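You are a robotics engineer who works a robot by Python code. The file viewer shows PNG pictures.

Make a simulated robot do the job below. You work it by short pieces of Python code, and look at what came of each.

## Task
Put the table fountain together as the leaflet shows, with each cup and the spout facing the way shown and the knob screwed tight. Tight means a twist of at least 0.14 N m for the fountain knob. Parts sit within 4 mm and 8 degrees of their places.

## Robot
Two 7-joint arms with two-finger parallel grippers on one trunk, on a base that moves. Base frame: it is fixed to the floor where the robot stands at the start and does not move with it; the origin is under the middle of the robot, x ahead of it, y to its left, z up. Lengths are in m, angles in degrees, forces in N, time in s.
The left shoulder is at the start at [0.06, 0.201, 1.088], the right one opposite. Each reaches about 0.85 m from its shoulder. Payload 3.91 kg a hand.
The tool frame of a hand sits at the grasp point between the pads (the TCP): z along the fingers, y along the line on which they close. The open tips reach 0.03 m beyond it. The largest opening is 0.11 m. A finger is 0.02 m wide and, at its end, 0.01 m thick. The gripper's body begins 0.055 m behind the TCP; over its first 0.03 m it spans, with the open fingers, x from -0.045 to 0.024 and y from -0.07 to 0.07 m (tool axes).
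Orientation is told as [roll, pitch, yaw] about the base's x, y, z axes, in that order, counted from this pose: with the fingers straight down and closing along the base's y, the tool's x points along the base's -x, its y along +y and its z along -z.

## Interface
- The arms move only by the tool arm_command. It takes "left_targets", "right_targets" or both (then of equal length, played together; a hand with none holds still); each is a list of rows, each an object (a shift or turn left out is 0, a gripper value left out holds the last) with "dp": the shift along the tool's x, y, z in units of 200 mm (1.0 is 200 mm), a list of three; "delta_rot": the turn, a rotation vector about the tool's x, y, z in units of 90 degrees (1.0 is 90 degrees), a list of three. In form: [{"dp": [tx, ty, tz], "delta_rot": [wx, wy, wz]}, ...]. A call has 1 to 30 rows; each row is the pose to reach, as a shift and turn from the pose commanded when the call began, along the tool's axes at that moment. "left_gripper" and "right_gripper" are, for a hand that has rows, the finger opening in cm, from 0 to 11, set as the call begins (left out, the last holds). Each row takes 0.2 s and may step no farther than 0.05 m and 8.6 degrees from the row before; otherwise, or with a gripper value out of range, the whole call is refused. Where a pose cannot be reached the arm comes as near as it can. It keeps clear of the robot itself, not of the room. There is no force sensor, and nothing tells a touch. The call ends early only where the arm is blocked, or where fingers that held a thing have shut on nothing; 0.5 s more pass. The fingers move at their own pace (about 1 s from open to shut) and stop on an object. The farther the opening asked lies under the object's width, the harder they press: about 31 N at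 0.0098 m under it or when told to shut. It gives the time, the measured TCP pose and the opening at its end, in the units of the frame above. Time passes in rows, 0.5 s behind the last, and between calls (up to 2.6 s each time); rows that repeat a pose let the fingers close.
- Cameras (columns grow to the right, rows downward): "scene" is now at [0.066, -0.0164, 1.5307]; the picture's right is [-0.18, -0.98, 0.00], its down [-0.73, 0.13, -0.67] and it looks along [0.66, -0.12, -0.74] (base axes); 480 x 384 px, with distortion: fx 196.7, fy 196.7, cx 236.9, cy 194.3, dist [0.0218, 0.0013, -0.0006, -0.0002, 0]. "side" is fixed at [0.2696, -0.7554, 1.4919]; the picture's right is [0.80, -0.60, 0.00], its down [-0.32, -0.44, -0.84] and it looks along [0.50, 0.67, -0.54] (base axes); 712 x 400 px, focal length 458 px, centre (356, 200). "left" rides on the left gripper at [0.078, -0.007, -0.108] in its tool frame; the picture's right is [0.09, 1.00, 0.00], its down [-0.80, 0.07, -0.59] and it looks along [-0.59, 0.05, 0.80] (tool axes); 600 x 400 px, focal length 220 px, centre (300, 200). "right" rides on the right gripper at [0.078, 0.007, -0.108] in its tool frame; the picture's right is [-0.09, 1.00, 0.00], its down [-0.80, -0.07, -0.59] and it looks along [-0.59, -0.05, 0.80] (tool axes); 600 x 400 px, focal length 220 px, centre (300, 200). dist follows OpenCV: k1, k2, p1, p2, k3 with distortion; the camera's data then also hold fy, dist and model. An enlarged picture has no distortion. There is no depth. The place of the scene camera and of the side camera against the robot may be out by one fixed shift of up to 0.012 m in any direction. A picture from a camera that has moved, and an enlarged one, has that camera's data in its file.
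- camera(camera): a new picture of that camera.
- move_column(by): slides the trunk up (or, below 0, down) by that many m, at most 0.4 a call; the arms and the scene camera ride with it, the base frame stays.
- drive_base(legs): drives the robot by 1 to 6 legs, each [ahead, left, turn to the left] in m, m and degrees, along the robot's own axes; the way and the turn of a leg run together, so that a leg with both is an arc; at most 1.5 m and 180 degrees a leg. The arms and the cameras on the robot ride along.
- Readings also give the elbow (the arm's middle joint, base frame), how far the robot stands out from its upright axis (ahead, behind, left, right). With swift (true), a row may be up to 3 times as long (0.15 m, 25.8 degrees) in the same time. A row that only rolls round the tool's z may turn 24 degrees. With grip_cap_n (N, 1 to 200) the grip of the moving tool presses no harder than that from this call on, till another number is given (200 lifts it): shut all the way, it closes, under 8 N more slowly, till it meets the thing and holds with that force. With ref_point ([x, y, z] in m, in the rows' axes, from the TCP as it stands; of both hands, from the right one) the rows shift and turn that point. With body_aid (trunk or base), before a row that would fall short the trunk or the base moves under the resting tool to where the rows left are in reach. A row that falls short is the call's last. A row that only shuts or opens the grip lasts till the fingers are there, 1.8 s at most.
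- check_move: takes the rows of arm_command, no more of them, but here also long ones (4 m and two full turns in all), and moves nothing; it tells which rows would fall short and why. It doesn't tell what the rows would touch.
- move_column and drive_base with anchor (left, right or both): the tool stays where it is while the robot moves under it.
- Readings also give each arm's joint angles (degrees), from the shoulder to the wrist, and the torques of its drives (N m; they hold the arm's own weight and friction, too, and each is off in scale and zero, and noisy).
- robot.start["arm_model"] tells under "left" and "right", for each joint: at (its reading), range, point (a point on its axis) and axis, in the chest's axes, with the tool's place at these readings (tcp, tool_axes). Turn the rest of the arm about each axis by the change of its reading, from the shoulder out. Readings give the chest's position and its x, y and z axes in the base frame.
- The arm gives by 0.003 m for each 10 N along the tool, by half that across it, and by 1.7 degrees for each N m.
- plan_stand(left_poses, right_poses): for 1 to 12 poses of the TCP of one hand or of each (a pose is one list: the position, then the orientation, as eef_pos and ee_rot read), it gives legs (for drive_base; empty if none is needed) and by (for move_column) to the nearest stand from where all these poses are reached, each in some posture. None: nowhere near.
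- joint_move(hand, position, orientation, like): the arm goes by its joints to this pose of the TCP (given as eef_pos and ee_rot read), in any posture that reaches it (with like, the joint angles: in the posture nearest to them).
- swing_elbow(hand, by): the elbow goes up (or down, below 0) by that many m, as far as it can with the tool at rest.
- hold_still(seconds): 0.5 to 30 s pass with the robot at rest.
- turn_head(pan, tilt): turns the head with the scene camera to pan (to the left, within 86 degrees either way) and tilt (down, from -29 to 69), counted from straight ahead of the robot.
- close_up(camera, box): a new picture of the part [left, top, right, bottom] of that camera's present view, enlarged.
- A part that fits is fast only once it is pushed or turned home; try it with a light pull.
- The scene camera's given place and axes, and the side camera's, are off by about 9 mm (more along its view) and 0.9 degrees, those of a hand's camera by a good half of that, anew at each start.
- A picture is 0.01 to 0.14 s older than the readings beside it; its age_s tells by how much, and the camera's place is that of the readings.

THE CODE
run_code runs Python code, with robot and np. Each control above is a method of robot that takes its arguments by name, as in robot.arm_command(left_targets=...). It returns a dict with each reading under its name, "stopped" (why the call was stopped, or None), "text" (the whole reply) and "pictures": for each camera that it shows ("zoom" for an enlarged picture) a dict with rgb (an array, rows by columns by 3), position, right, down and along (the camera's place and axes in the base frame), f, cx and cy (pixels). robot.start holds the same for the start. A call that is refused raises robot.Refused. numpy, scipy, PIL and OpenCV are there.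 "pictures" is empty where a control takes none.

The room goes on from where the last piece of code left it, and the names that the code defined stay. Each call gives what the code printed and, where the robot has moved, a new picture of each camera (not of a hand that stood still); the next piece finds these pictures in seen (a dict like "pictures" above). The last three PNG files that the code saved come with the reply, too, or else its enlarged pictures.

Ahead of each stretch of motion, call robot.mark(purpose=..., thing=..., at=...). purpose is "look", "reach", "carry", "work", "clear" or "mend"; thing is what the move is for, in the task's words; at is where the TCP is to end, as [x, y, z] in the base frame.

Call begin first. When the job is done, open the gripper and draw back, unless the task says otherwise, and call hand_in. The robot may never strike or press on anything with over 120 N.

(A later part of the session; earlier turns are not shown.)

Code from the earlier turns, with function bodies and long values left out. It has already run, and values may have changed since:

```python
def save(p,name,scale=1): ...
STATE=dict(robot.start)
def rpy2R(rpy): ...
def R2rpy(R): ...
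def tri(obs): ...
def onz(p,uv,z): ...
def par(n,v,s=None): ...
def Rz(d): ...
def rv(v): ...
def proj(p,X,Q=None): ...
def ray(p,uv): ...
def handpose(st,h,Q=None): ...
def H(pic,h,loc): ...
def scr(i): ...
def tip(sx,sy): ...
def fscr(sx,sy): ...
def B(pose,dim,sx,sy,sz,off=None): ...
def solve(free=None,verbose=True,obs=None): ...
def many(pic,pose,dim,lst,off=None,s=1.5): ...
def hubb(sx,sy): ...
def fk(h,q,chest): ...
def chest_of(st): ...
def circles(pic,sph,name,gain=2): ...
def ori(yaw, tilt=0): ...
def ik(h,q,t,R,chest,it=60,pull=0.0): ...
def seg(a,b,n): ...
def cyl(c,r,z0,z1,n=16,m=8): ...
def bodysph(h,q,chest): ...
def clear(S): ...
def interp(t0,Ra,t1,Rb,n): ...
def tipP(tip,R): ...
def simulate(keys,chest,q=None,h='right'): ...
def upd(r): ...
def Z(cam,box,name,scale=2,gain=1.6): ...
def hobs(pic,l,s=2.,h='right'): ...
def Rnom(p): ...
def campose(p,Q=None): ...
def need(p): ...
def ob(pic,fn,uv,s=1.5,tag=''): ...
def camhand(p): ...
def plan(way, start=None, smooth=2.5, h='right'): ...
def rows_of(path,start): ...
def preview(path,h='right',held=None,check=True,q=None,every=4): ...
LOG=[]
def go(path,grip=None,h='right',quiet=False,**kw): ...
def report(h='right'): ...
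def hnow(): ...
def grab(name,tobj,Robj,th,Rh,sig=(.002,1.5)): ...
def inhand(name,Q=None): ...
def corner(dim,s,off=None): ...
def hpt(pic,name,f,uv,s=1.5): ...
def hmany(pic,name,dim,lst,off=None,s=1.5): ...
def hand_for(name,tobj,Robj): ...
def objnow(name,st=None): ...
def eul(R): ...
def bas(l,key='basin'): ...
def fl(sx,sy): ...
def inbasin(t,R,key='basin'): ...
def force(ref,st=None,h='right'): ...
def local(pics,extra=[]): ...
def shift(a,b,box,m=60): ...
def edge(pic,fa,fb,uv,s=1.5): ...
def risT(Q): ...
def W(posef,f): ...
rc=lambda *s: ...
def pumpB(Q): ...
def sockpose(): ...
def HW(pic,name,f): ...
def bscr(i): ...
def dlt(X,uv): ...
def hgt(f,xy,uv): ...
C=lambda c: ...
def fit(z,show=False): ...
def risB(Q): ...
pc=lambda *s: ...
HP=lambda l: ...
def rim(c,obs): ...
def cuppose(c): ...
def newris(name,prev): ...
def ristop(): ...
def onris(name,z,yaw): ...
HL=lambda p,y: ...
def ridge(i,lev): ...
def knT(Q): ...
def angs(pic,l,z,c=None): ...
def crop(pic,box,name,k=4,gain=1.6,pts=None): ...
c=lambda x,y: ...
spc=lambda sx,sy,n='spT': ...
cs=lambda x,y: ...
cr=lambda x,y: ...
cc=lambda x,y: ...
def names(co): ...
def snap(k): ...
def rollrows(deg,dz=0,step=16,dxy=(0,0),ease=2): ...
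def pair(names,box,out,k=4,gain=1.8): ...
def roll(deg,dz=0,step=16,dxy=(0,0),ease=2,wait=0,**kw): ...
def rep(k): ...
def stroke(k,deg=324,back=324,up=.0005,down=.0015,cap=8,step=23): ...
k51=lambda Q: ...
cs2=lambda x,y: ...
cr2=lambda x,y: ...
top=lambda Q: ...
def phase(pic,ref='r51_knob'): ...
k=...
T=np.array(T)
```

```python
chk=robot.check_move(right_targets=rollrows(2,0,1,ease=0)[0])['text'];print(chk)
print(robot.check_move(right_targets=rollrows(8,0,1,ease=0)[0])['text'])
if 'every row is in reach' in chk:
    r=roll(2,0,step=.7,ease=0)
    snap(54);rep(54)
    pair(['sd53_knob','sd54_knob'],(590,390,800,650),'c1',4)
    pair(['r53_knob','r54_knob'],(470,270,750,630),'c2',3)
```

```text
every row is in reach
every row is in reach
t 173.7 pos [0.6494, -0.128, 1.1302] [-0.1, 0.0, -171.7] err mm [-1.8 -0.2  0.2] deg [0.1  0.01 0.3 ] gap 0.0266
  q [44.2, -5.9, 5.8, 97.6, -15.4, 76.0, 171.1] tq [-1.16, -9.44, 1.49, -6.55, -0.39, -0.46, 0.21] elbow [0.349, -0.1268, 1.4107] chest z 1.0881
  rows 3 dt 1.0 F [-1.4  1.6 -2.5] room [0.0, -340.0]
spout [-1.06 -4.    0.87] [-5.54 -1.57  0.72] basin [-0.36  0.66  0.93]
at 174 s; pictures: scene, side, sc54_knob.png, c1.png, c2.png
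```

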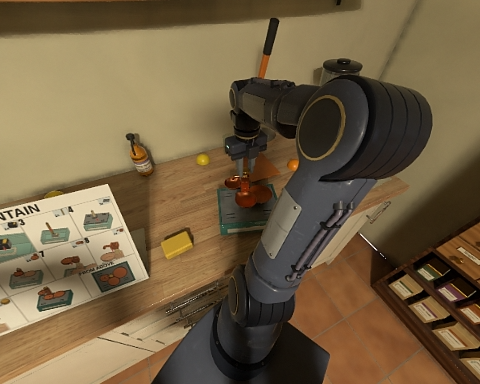

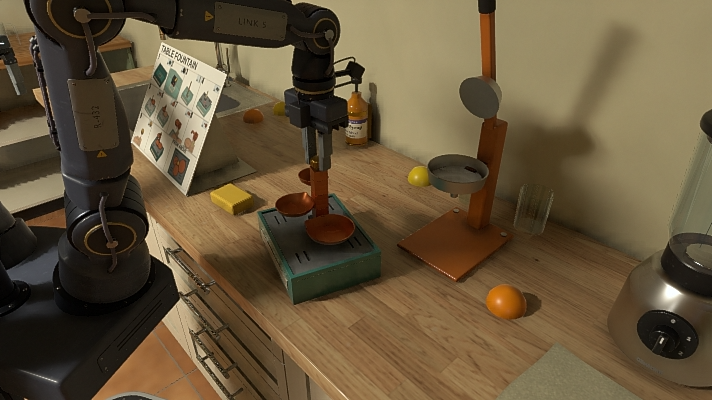

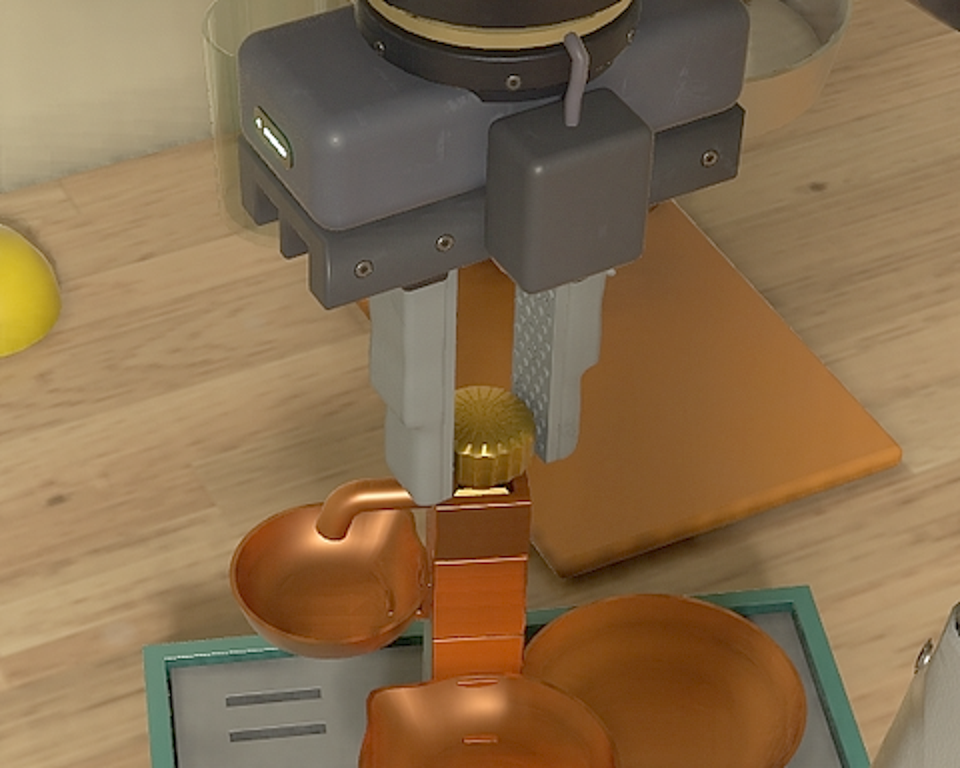

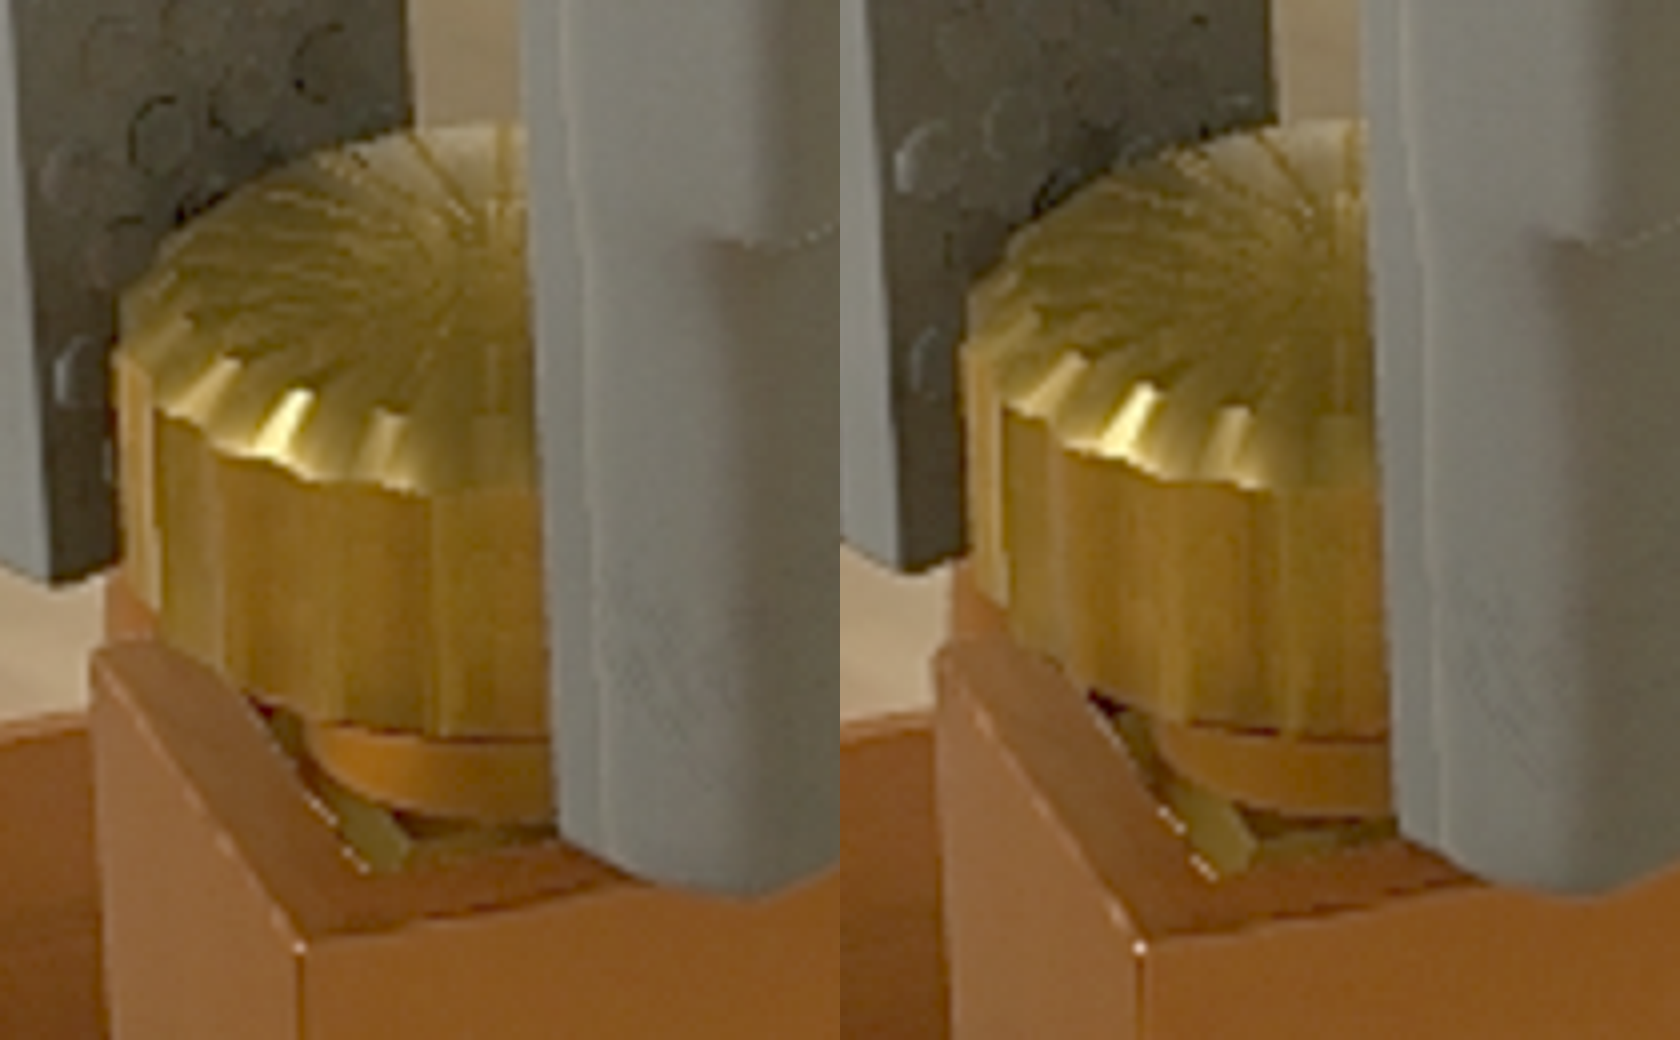

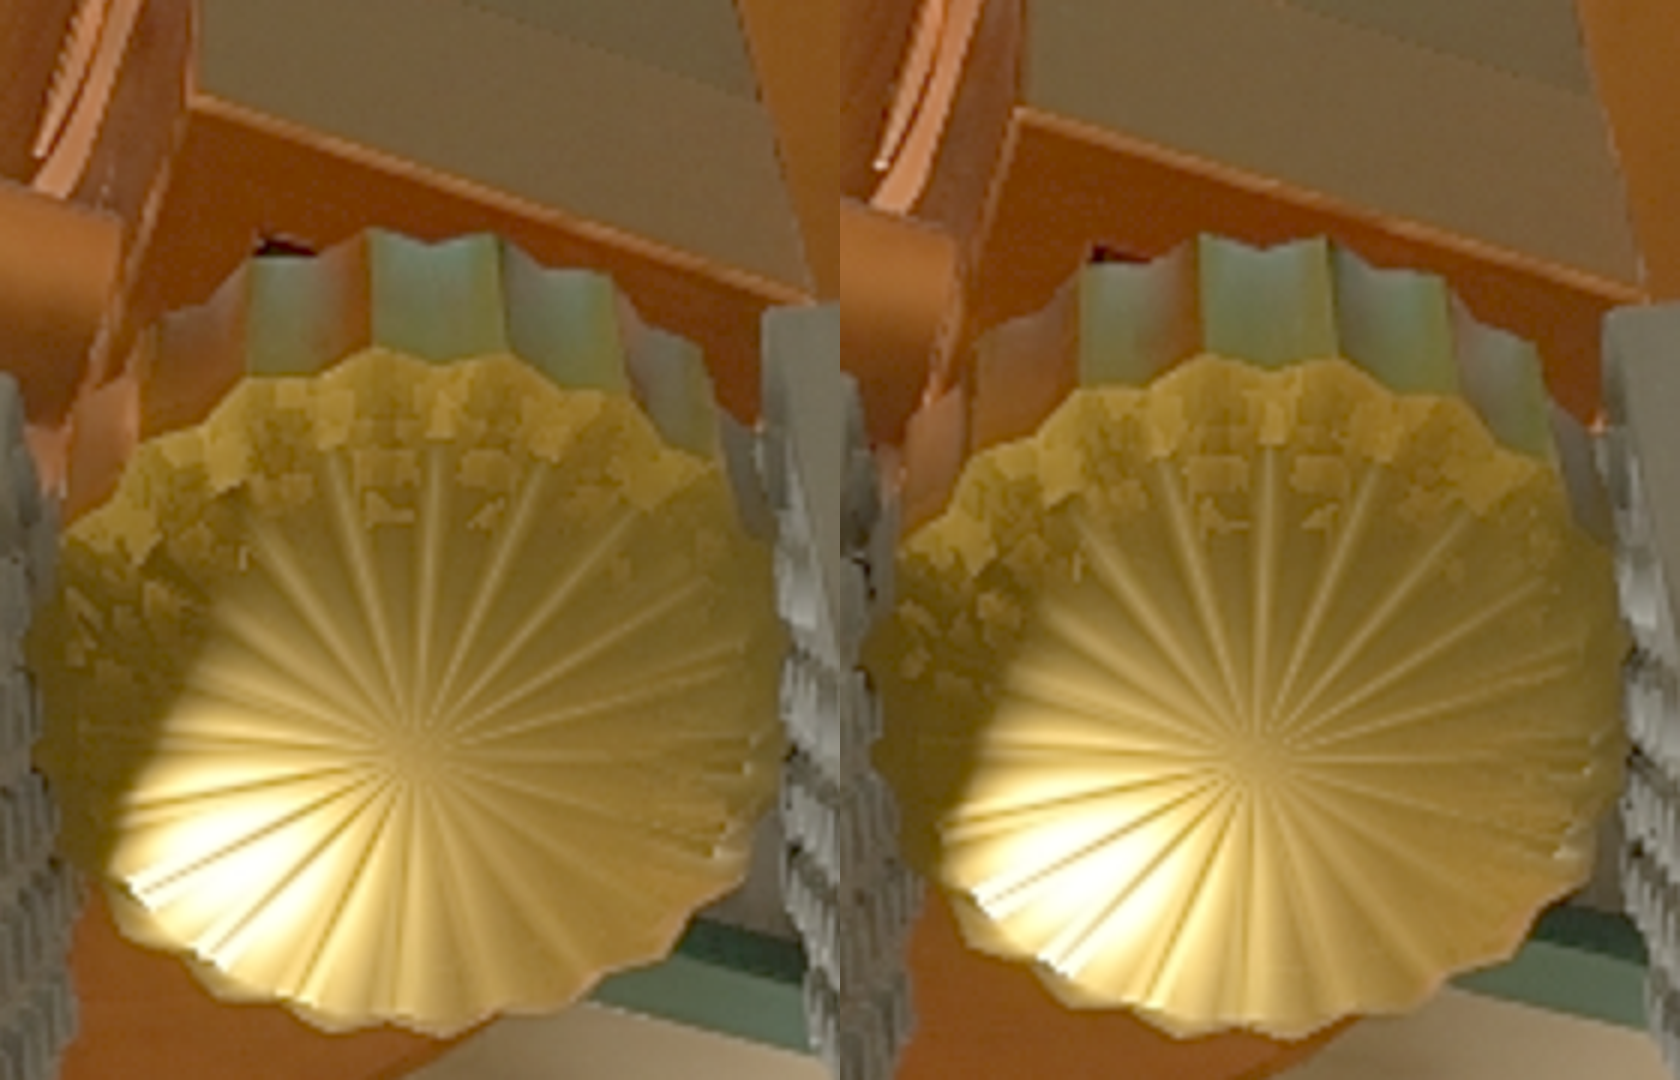

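```python
r=roll(-72,0,step=23,dxy=(-.0003,.0003),ease=1,wait=1,right_gripper=3.8)
snap(55);print('knob in open hand',shift('r53_knob','r55_knob',(500,340,720,612),30))
r=roll(3,-.0006,step=1.5,ease=0,wait=1,right_gripper=0,grip_cap_n=14)
snap(56);rep(56)
pair(['sd55_knob','sd56_knob'],(590,390,840,650),'c1',3)
pair(['r55_knob','r56_knob'],(470,270,750,630),'c2',3)
```

```text
t 176.0 pos [0.6489, -0.1284, 1.1305] [0.0, 0.1, -100.1] err mm [-2.  -0.9  0.5] deg [ 0.1  -0.02 -0.1 ] gap 0.0378
  q [39.1, -6.1, 1.2, 98.0, -16.1, 75.9, 100.2] tq [-1.57, -7.58, 2.01, -5.41, -0.12, -0.09, 0.06] elbow [0.3454, -0.1297, 1.4079] chest z 1.0881
  rows 6 dt 2.3 F [0.1 0.  0.5] room [70.0, -270.0]
knob in open hand [30.    5.41  0.24]
t 178.0 pos [0.6493, -0.1268, 1.1301] [0.0, -0.3, -102.7] err mm [-1.6  0.7  0.7] deg [-0.29  0.07  0.3 ] gap 0.0272
  q [39.1, -5.9, 1.5, 98.0, -16.4, 75.9, 103.1] tq [-1.6, -7.41, 1.73, -5.55, 0.04, 0.01, 0.16] elbow [0.3448, -0.1253, 1.4118] chest z 1.0881
  rows 3 dt 2.0 F [ 0.6 -0.5  0.2] room [70.0, -270.0]
spout [-7.88 -2.41  0.87] [-6.42  0.62  0.67] basin [-0.6   1.28  0.94]
at 178 s; pictures: scene, right, side, sc56_knob.png, c1.png, c2.png
```

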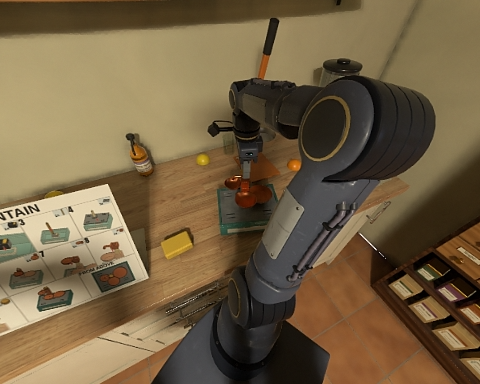

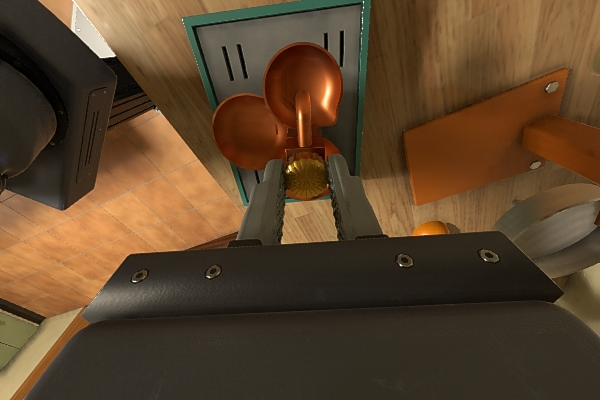

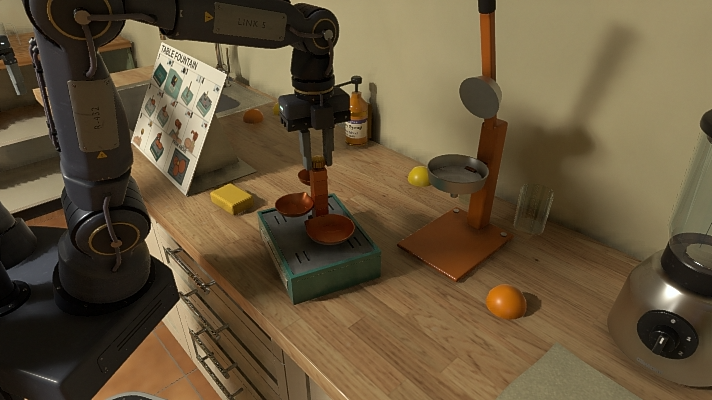

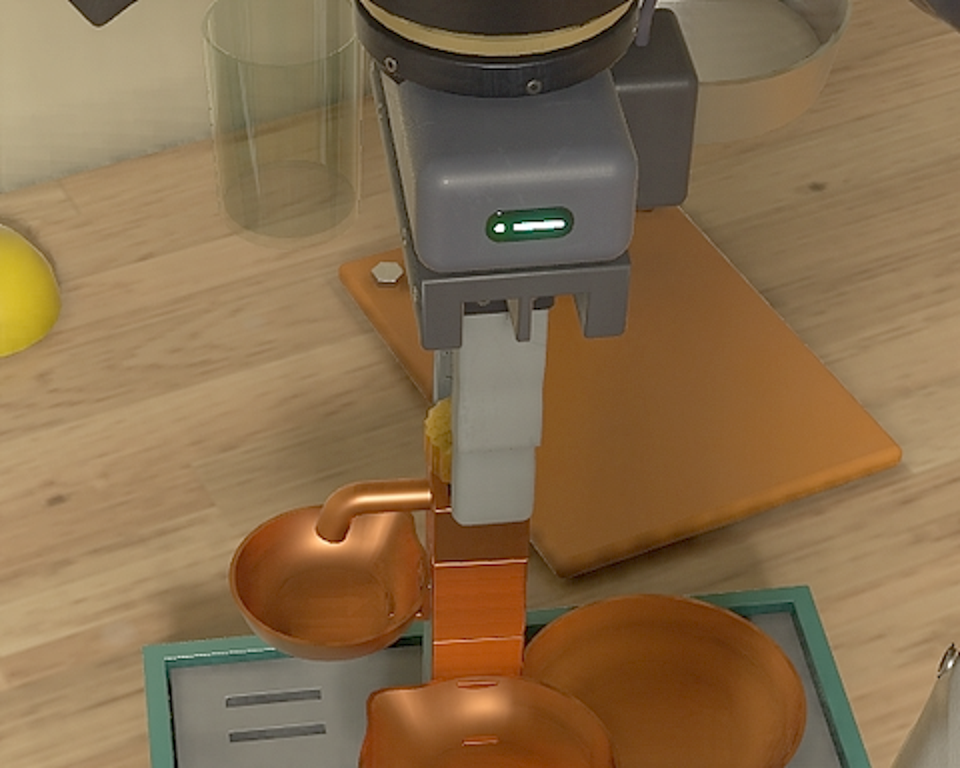

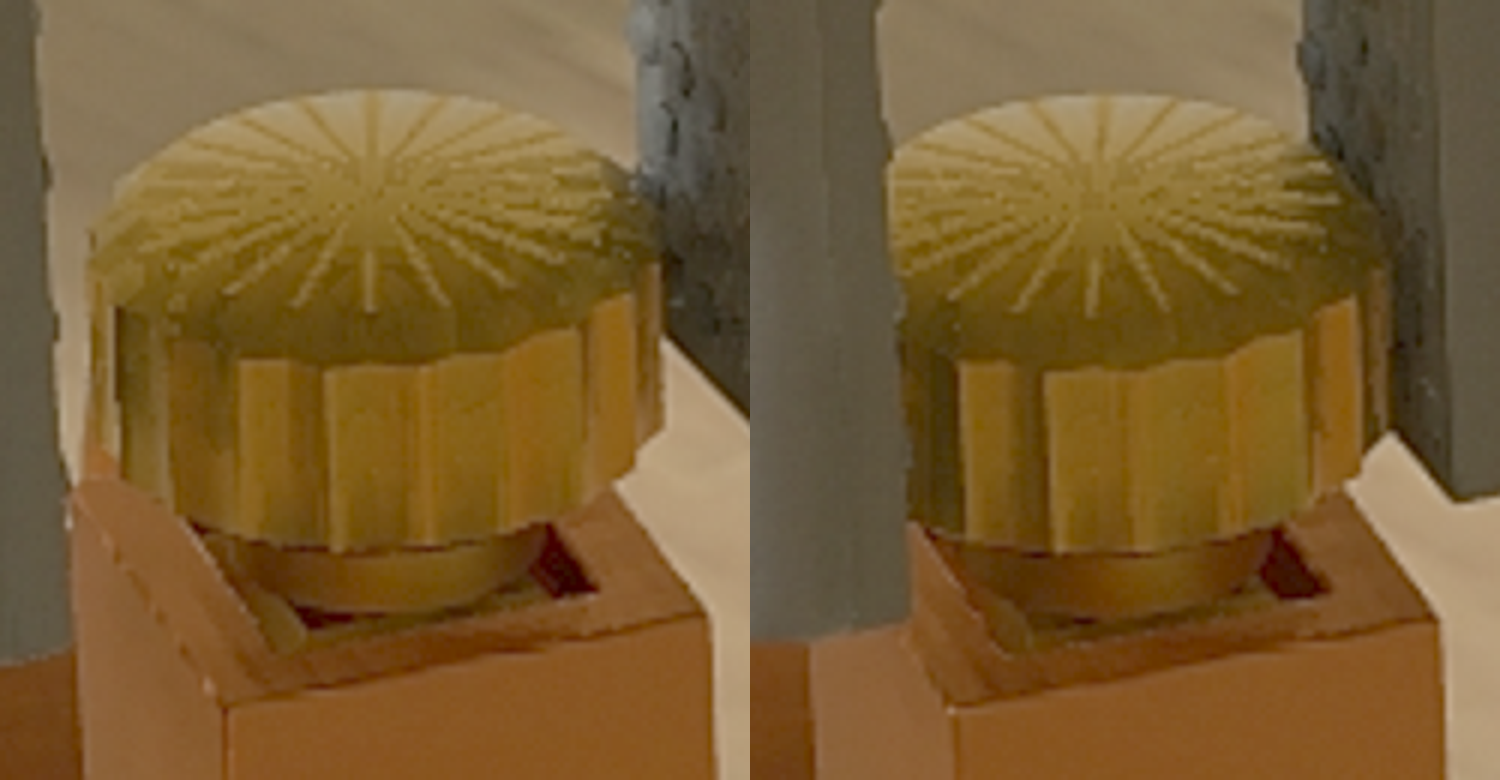

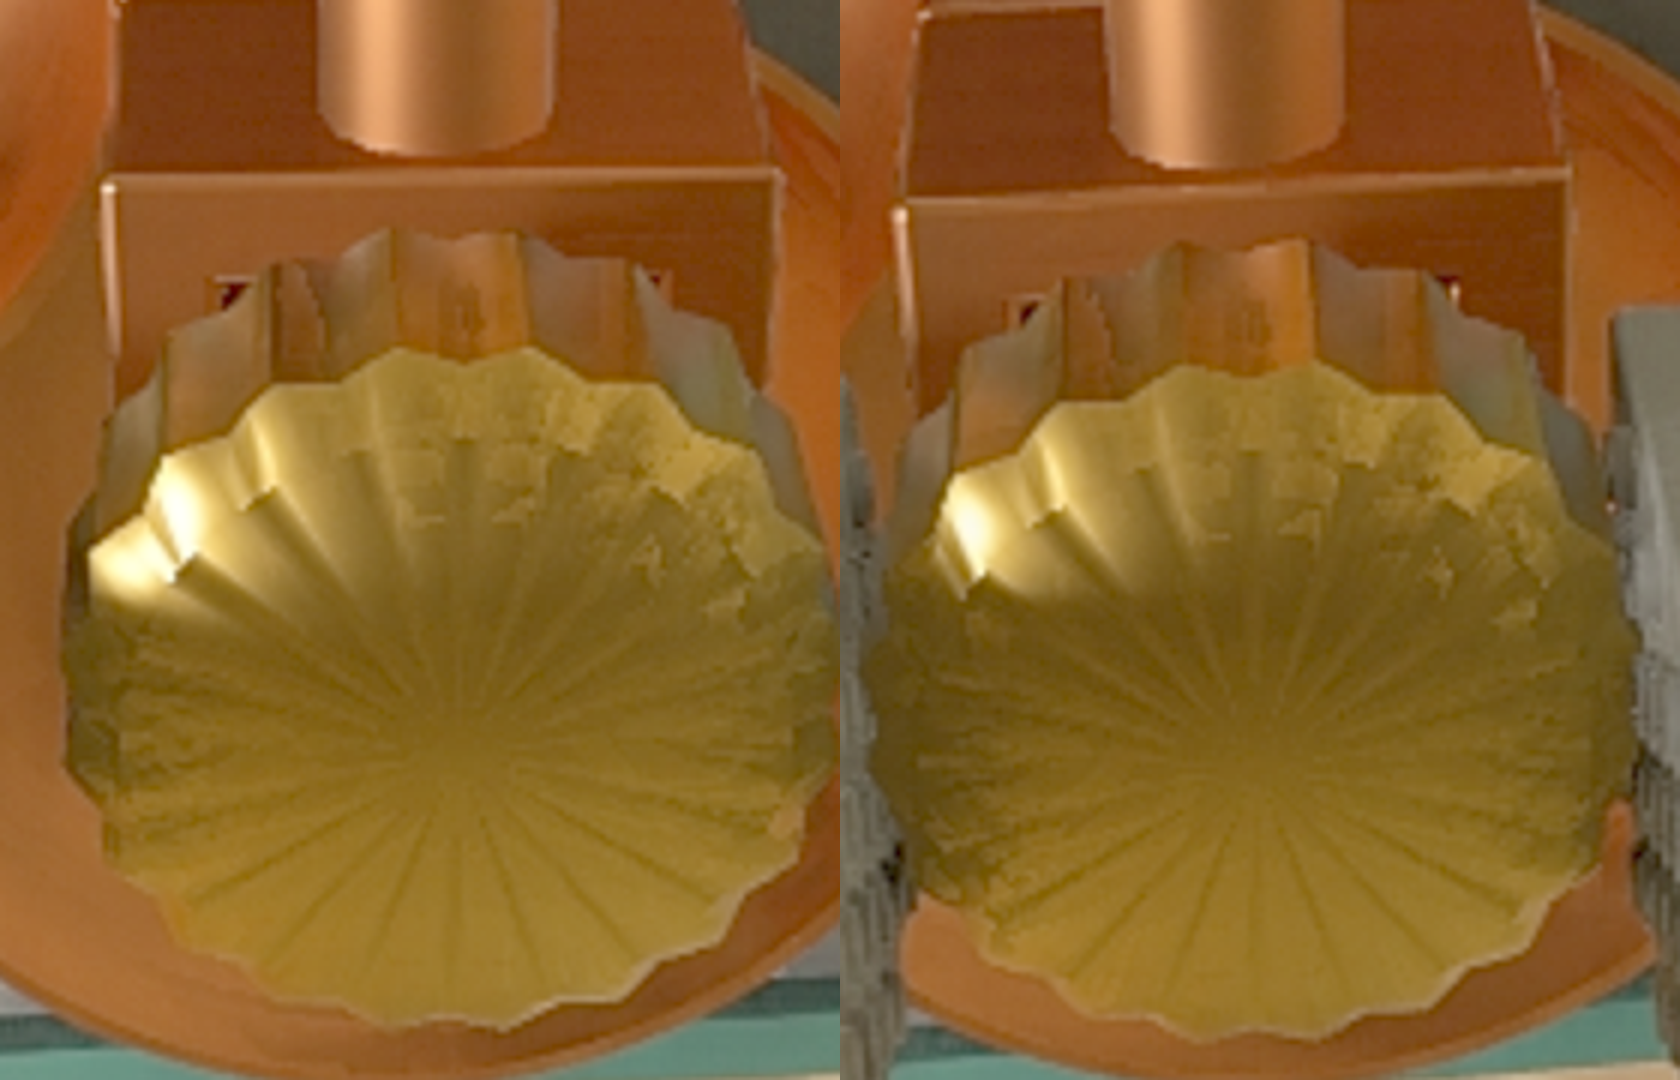

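```python
k=56
for stp in (6,3,3):
    r=roll(stp,-.0002,step=1.5,ease=0);k+=1
    snap(k);rep(k)
    if STATE['right_joint torques'][6]>=.26: break
pair(['sd55_knob','sd%d_knob'%k],(590,390,840,650),'c1',3)
pair(['r55_knob','r%d_knob'%k],(470,270,750,630),'c2',3)
```

```text
t 179.1 pos [0.6497, -0.1265, 1.13] [0.0, -0.1, -108.5] err mm [-1.2  1.   0.8] deg [-0.09  0.03  0.5 ] gap 0.0275
  q [39.4, -5.8, 1.6, 97.8, -16.1, 76.0, 108.7] tq [-0.62, -8.04, 0.97, -5.66, 0.03, -0.18, 0.11] elbow [0.3467, -0.1259, 1.4128] chest z 1.0881
  rows 4 dt 1.1 F [-0.2  0.   0.5] room [60.0, -280.0]
spout [-7.86 -3.19  0.87] [-6.54  0.83  0.67] basin [-0.62  1.3   0.94]
t 179.8 pos [0.6492, -0.1267, 1.1299] [-0.2, -0.1, -111.5] err mm [-1.7  0.8  0.9] deg [-0.02  0.22  0.5 ] gap 0.0276
  q [39.6, -5.9, 1.7, 97.9, -16.1, 76.0, 111.8] tq [-0.82, -8.23, 1.59, -5.02, -0.09, 0.0, 0.15] elbow [0.347, -0.1271, 1.4133] chest z 1.0881
  rows 2 dt 0.7 F [0.7 0.2 0.7] room [60.0, -280.0]
spout [-7.88 -3.12  0.87] [-5.94  1.05  0.66] basin [-0.41  1.45  0.93]
t 180.9 pos [0.6491, -0.1271, 1.1297] [0.3, -0.2, -114.9] err mm [-1.8  0.4  0.9] deg [-0.31 -0.19  0.1 ] gap 0.0276
  q [39.7, -6.1, 1.9, 98.2, -16.2, 75.7, 115.1] tq [-0.69, -6.52, 0.92, -4.92, -0.08, -0.27, 0.09] elbow [0.3452, -0.1272, 1.4113] chest z 1.0882
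  rows 2 dt 1.1 F [-0.7  0.4  3.9] room [60.0, -290.0]
spout [-7.88 -2.39  0.87] [-4.88 -3.28  0.66] basin [-0.38  1.3   0.93]
at 181 s; pictures: scene, right, side, sc59_knob.png, c1.png, c2.png
```

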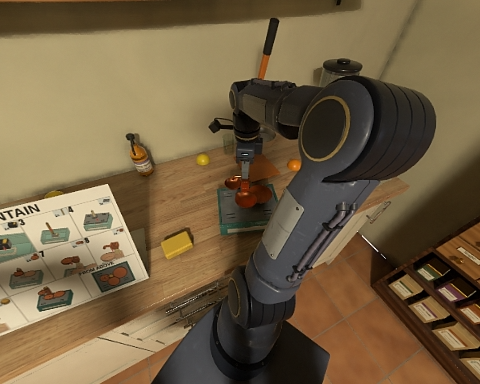

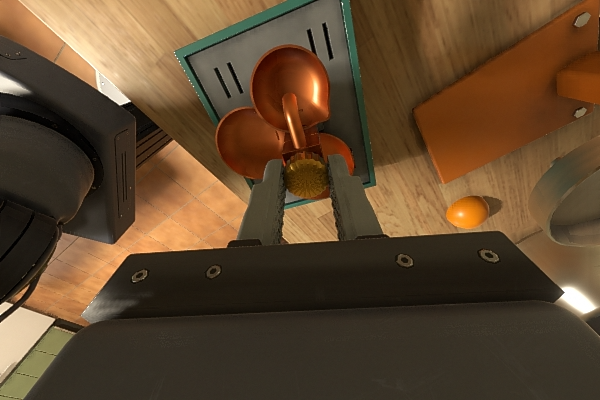

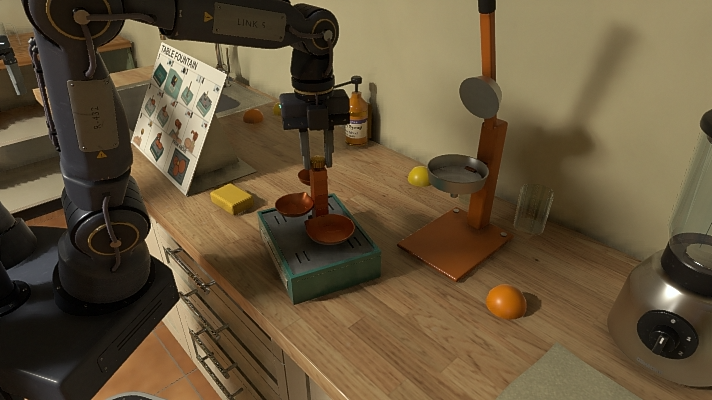

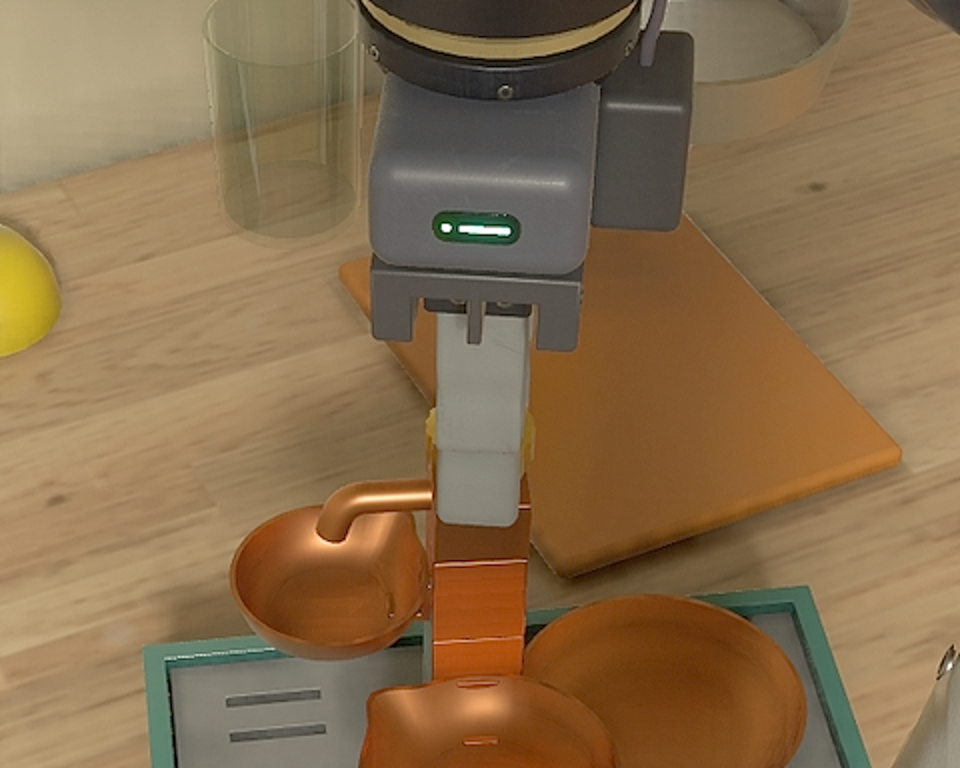

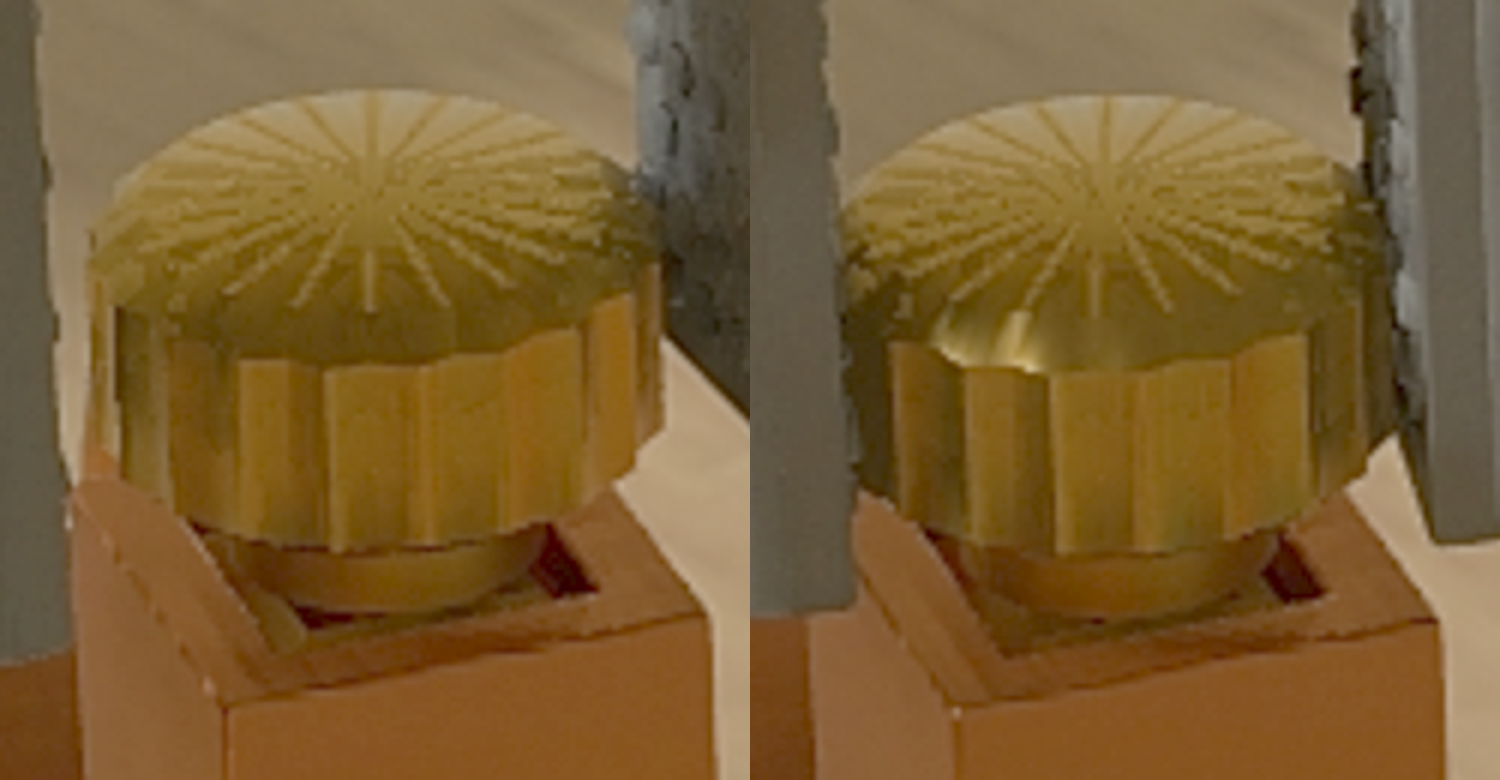

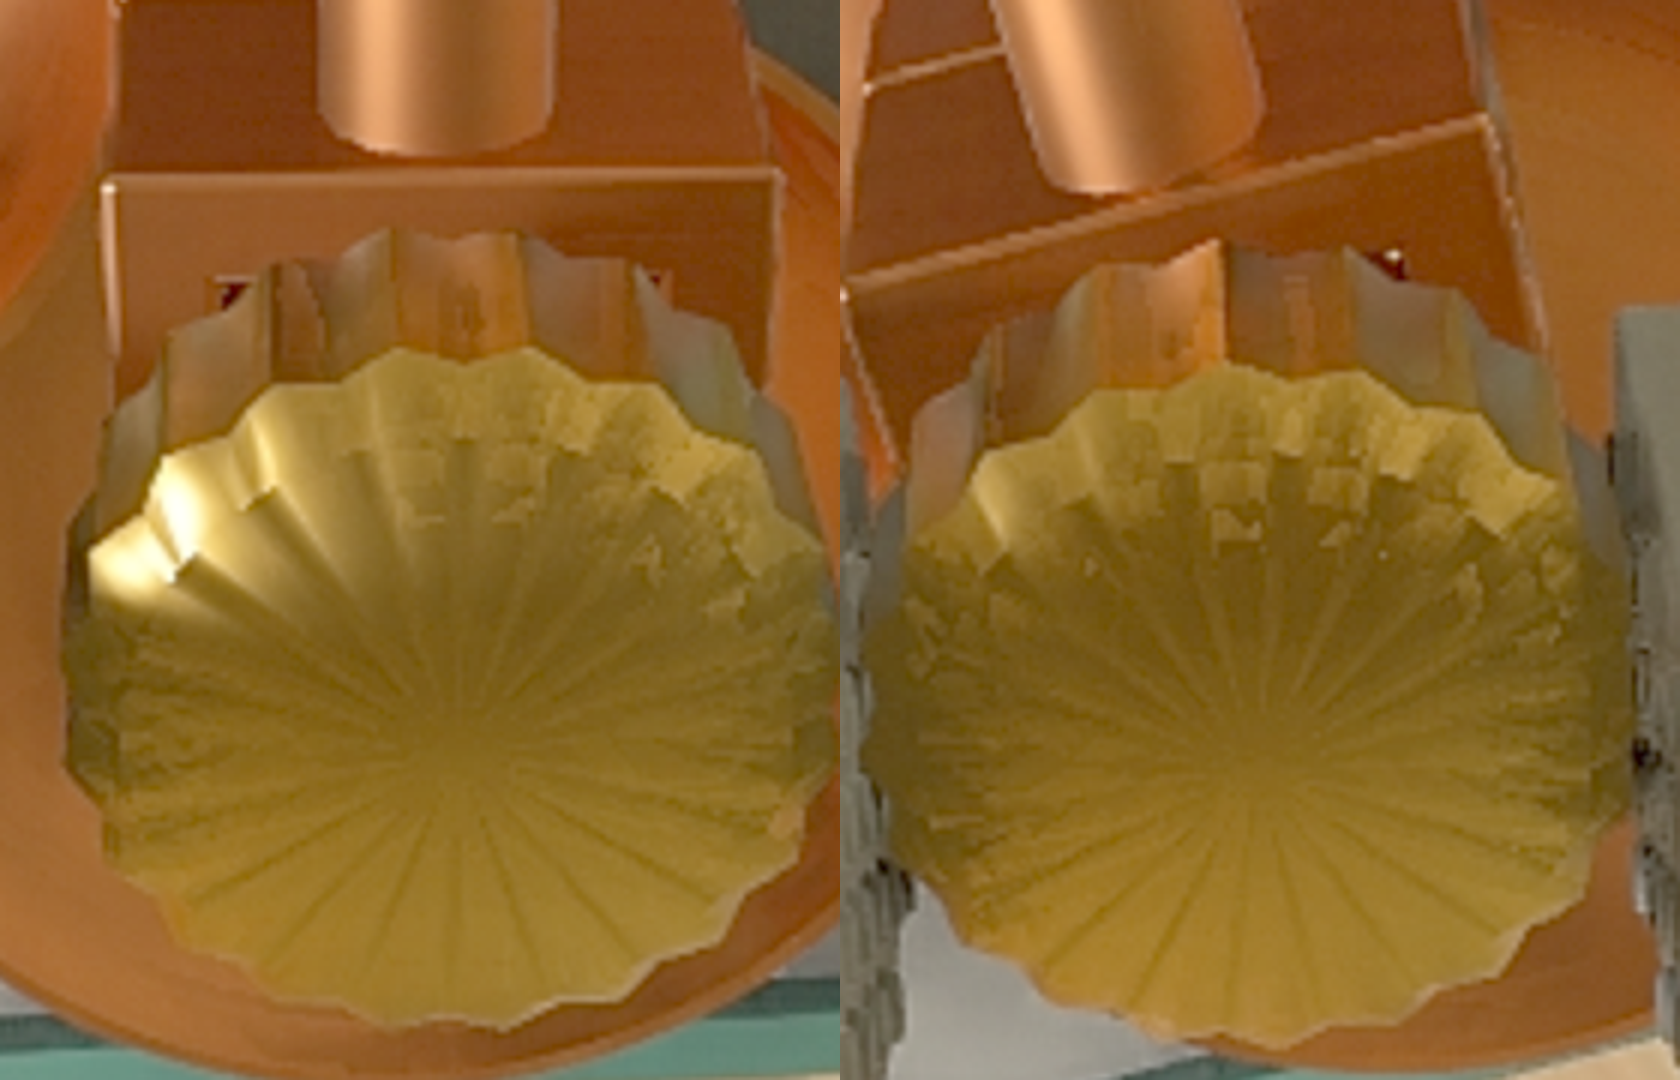

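```python
r=roll(21,0,step=6,ease=2,wait=1,right_gripper=0,grip_cap_n=24);k=60
snap(k);rep(k)
if STATE['right_joint torques'][6]<.27:
    r=roll(2.5,0,step=1,ease=0);k+=1;snap(k);rep(k)
pair(['sd59_knob','sd%d_knob'%k],(590,390,840,650),'c1',3)
pair(['r59_knob','r%d_knob'%k],(470,270,750,630),'c2',3)
```

```text
t 182.8 pos [0.649, -0.1279, 1.1296] [0.0, 0.2, -135.5] err mm [-1.9 -0.4  0.8] deg [ 0.14 -0.14  0.5 ] gap 0.0266
  q [40.8, -6.0, 2.6, 98.2, -15.8, 75.6, 135.4] tq [-1.04, -7.18, 1.15, -5.77, -0.05, -0.04, 0.19] elbow [0.3471, -0.1276, 1.4107] chest z 1.0881
  rows 7 dt 1.9 F [0.3 0.2 0.7] room [40.0, -310.0]
spout [-6.52 -2.71  0.87] [-4.82 -3.75  0.68] basin [-0.4   1.19  0.93]
t 183.6 pos [0.6486, -0.128, 1.1296] [0.1, 0.2, -137.9] err mm [-2.3 -0.5  0.8] deg [ 0.06 -0.22  0.6 ] gap 0.0267
  q [41.0, -6.2, 2.7, 98.3, -15.8, 75.4, 137.7] tq [-0.13, -8.38, 0.36, -5.49, -0.29, -0.08, 0.29] elbow [0.3438, -0.1279, 1.4126] chest z 1.0881
  rows 3 dt 0.8 F [0.4 1.7 0.7] room [30.0, -310.0]
spout [-6.7  -2.45  0.87] [-4.73 -3.72  0.68] basin [-0.25  1.21  0.94]
at 184 s; pictures: scene, right, side, sc61_knob.png, c1.png, c2.png
```

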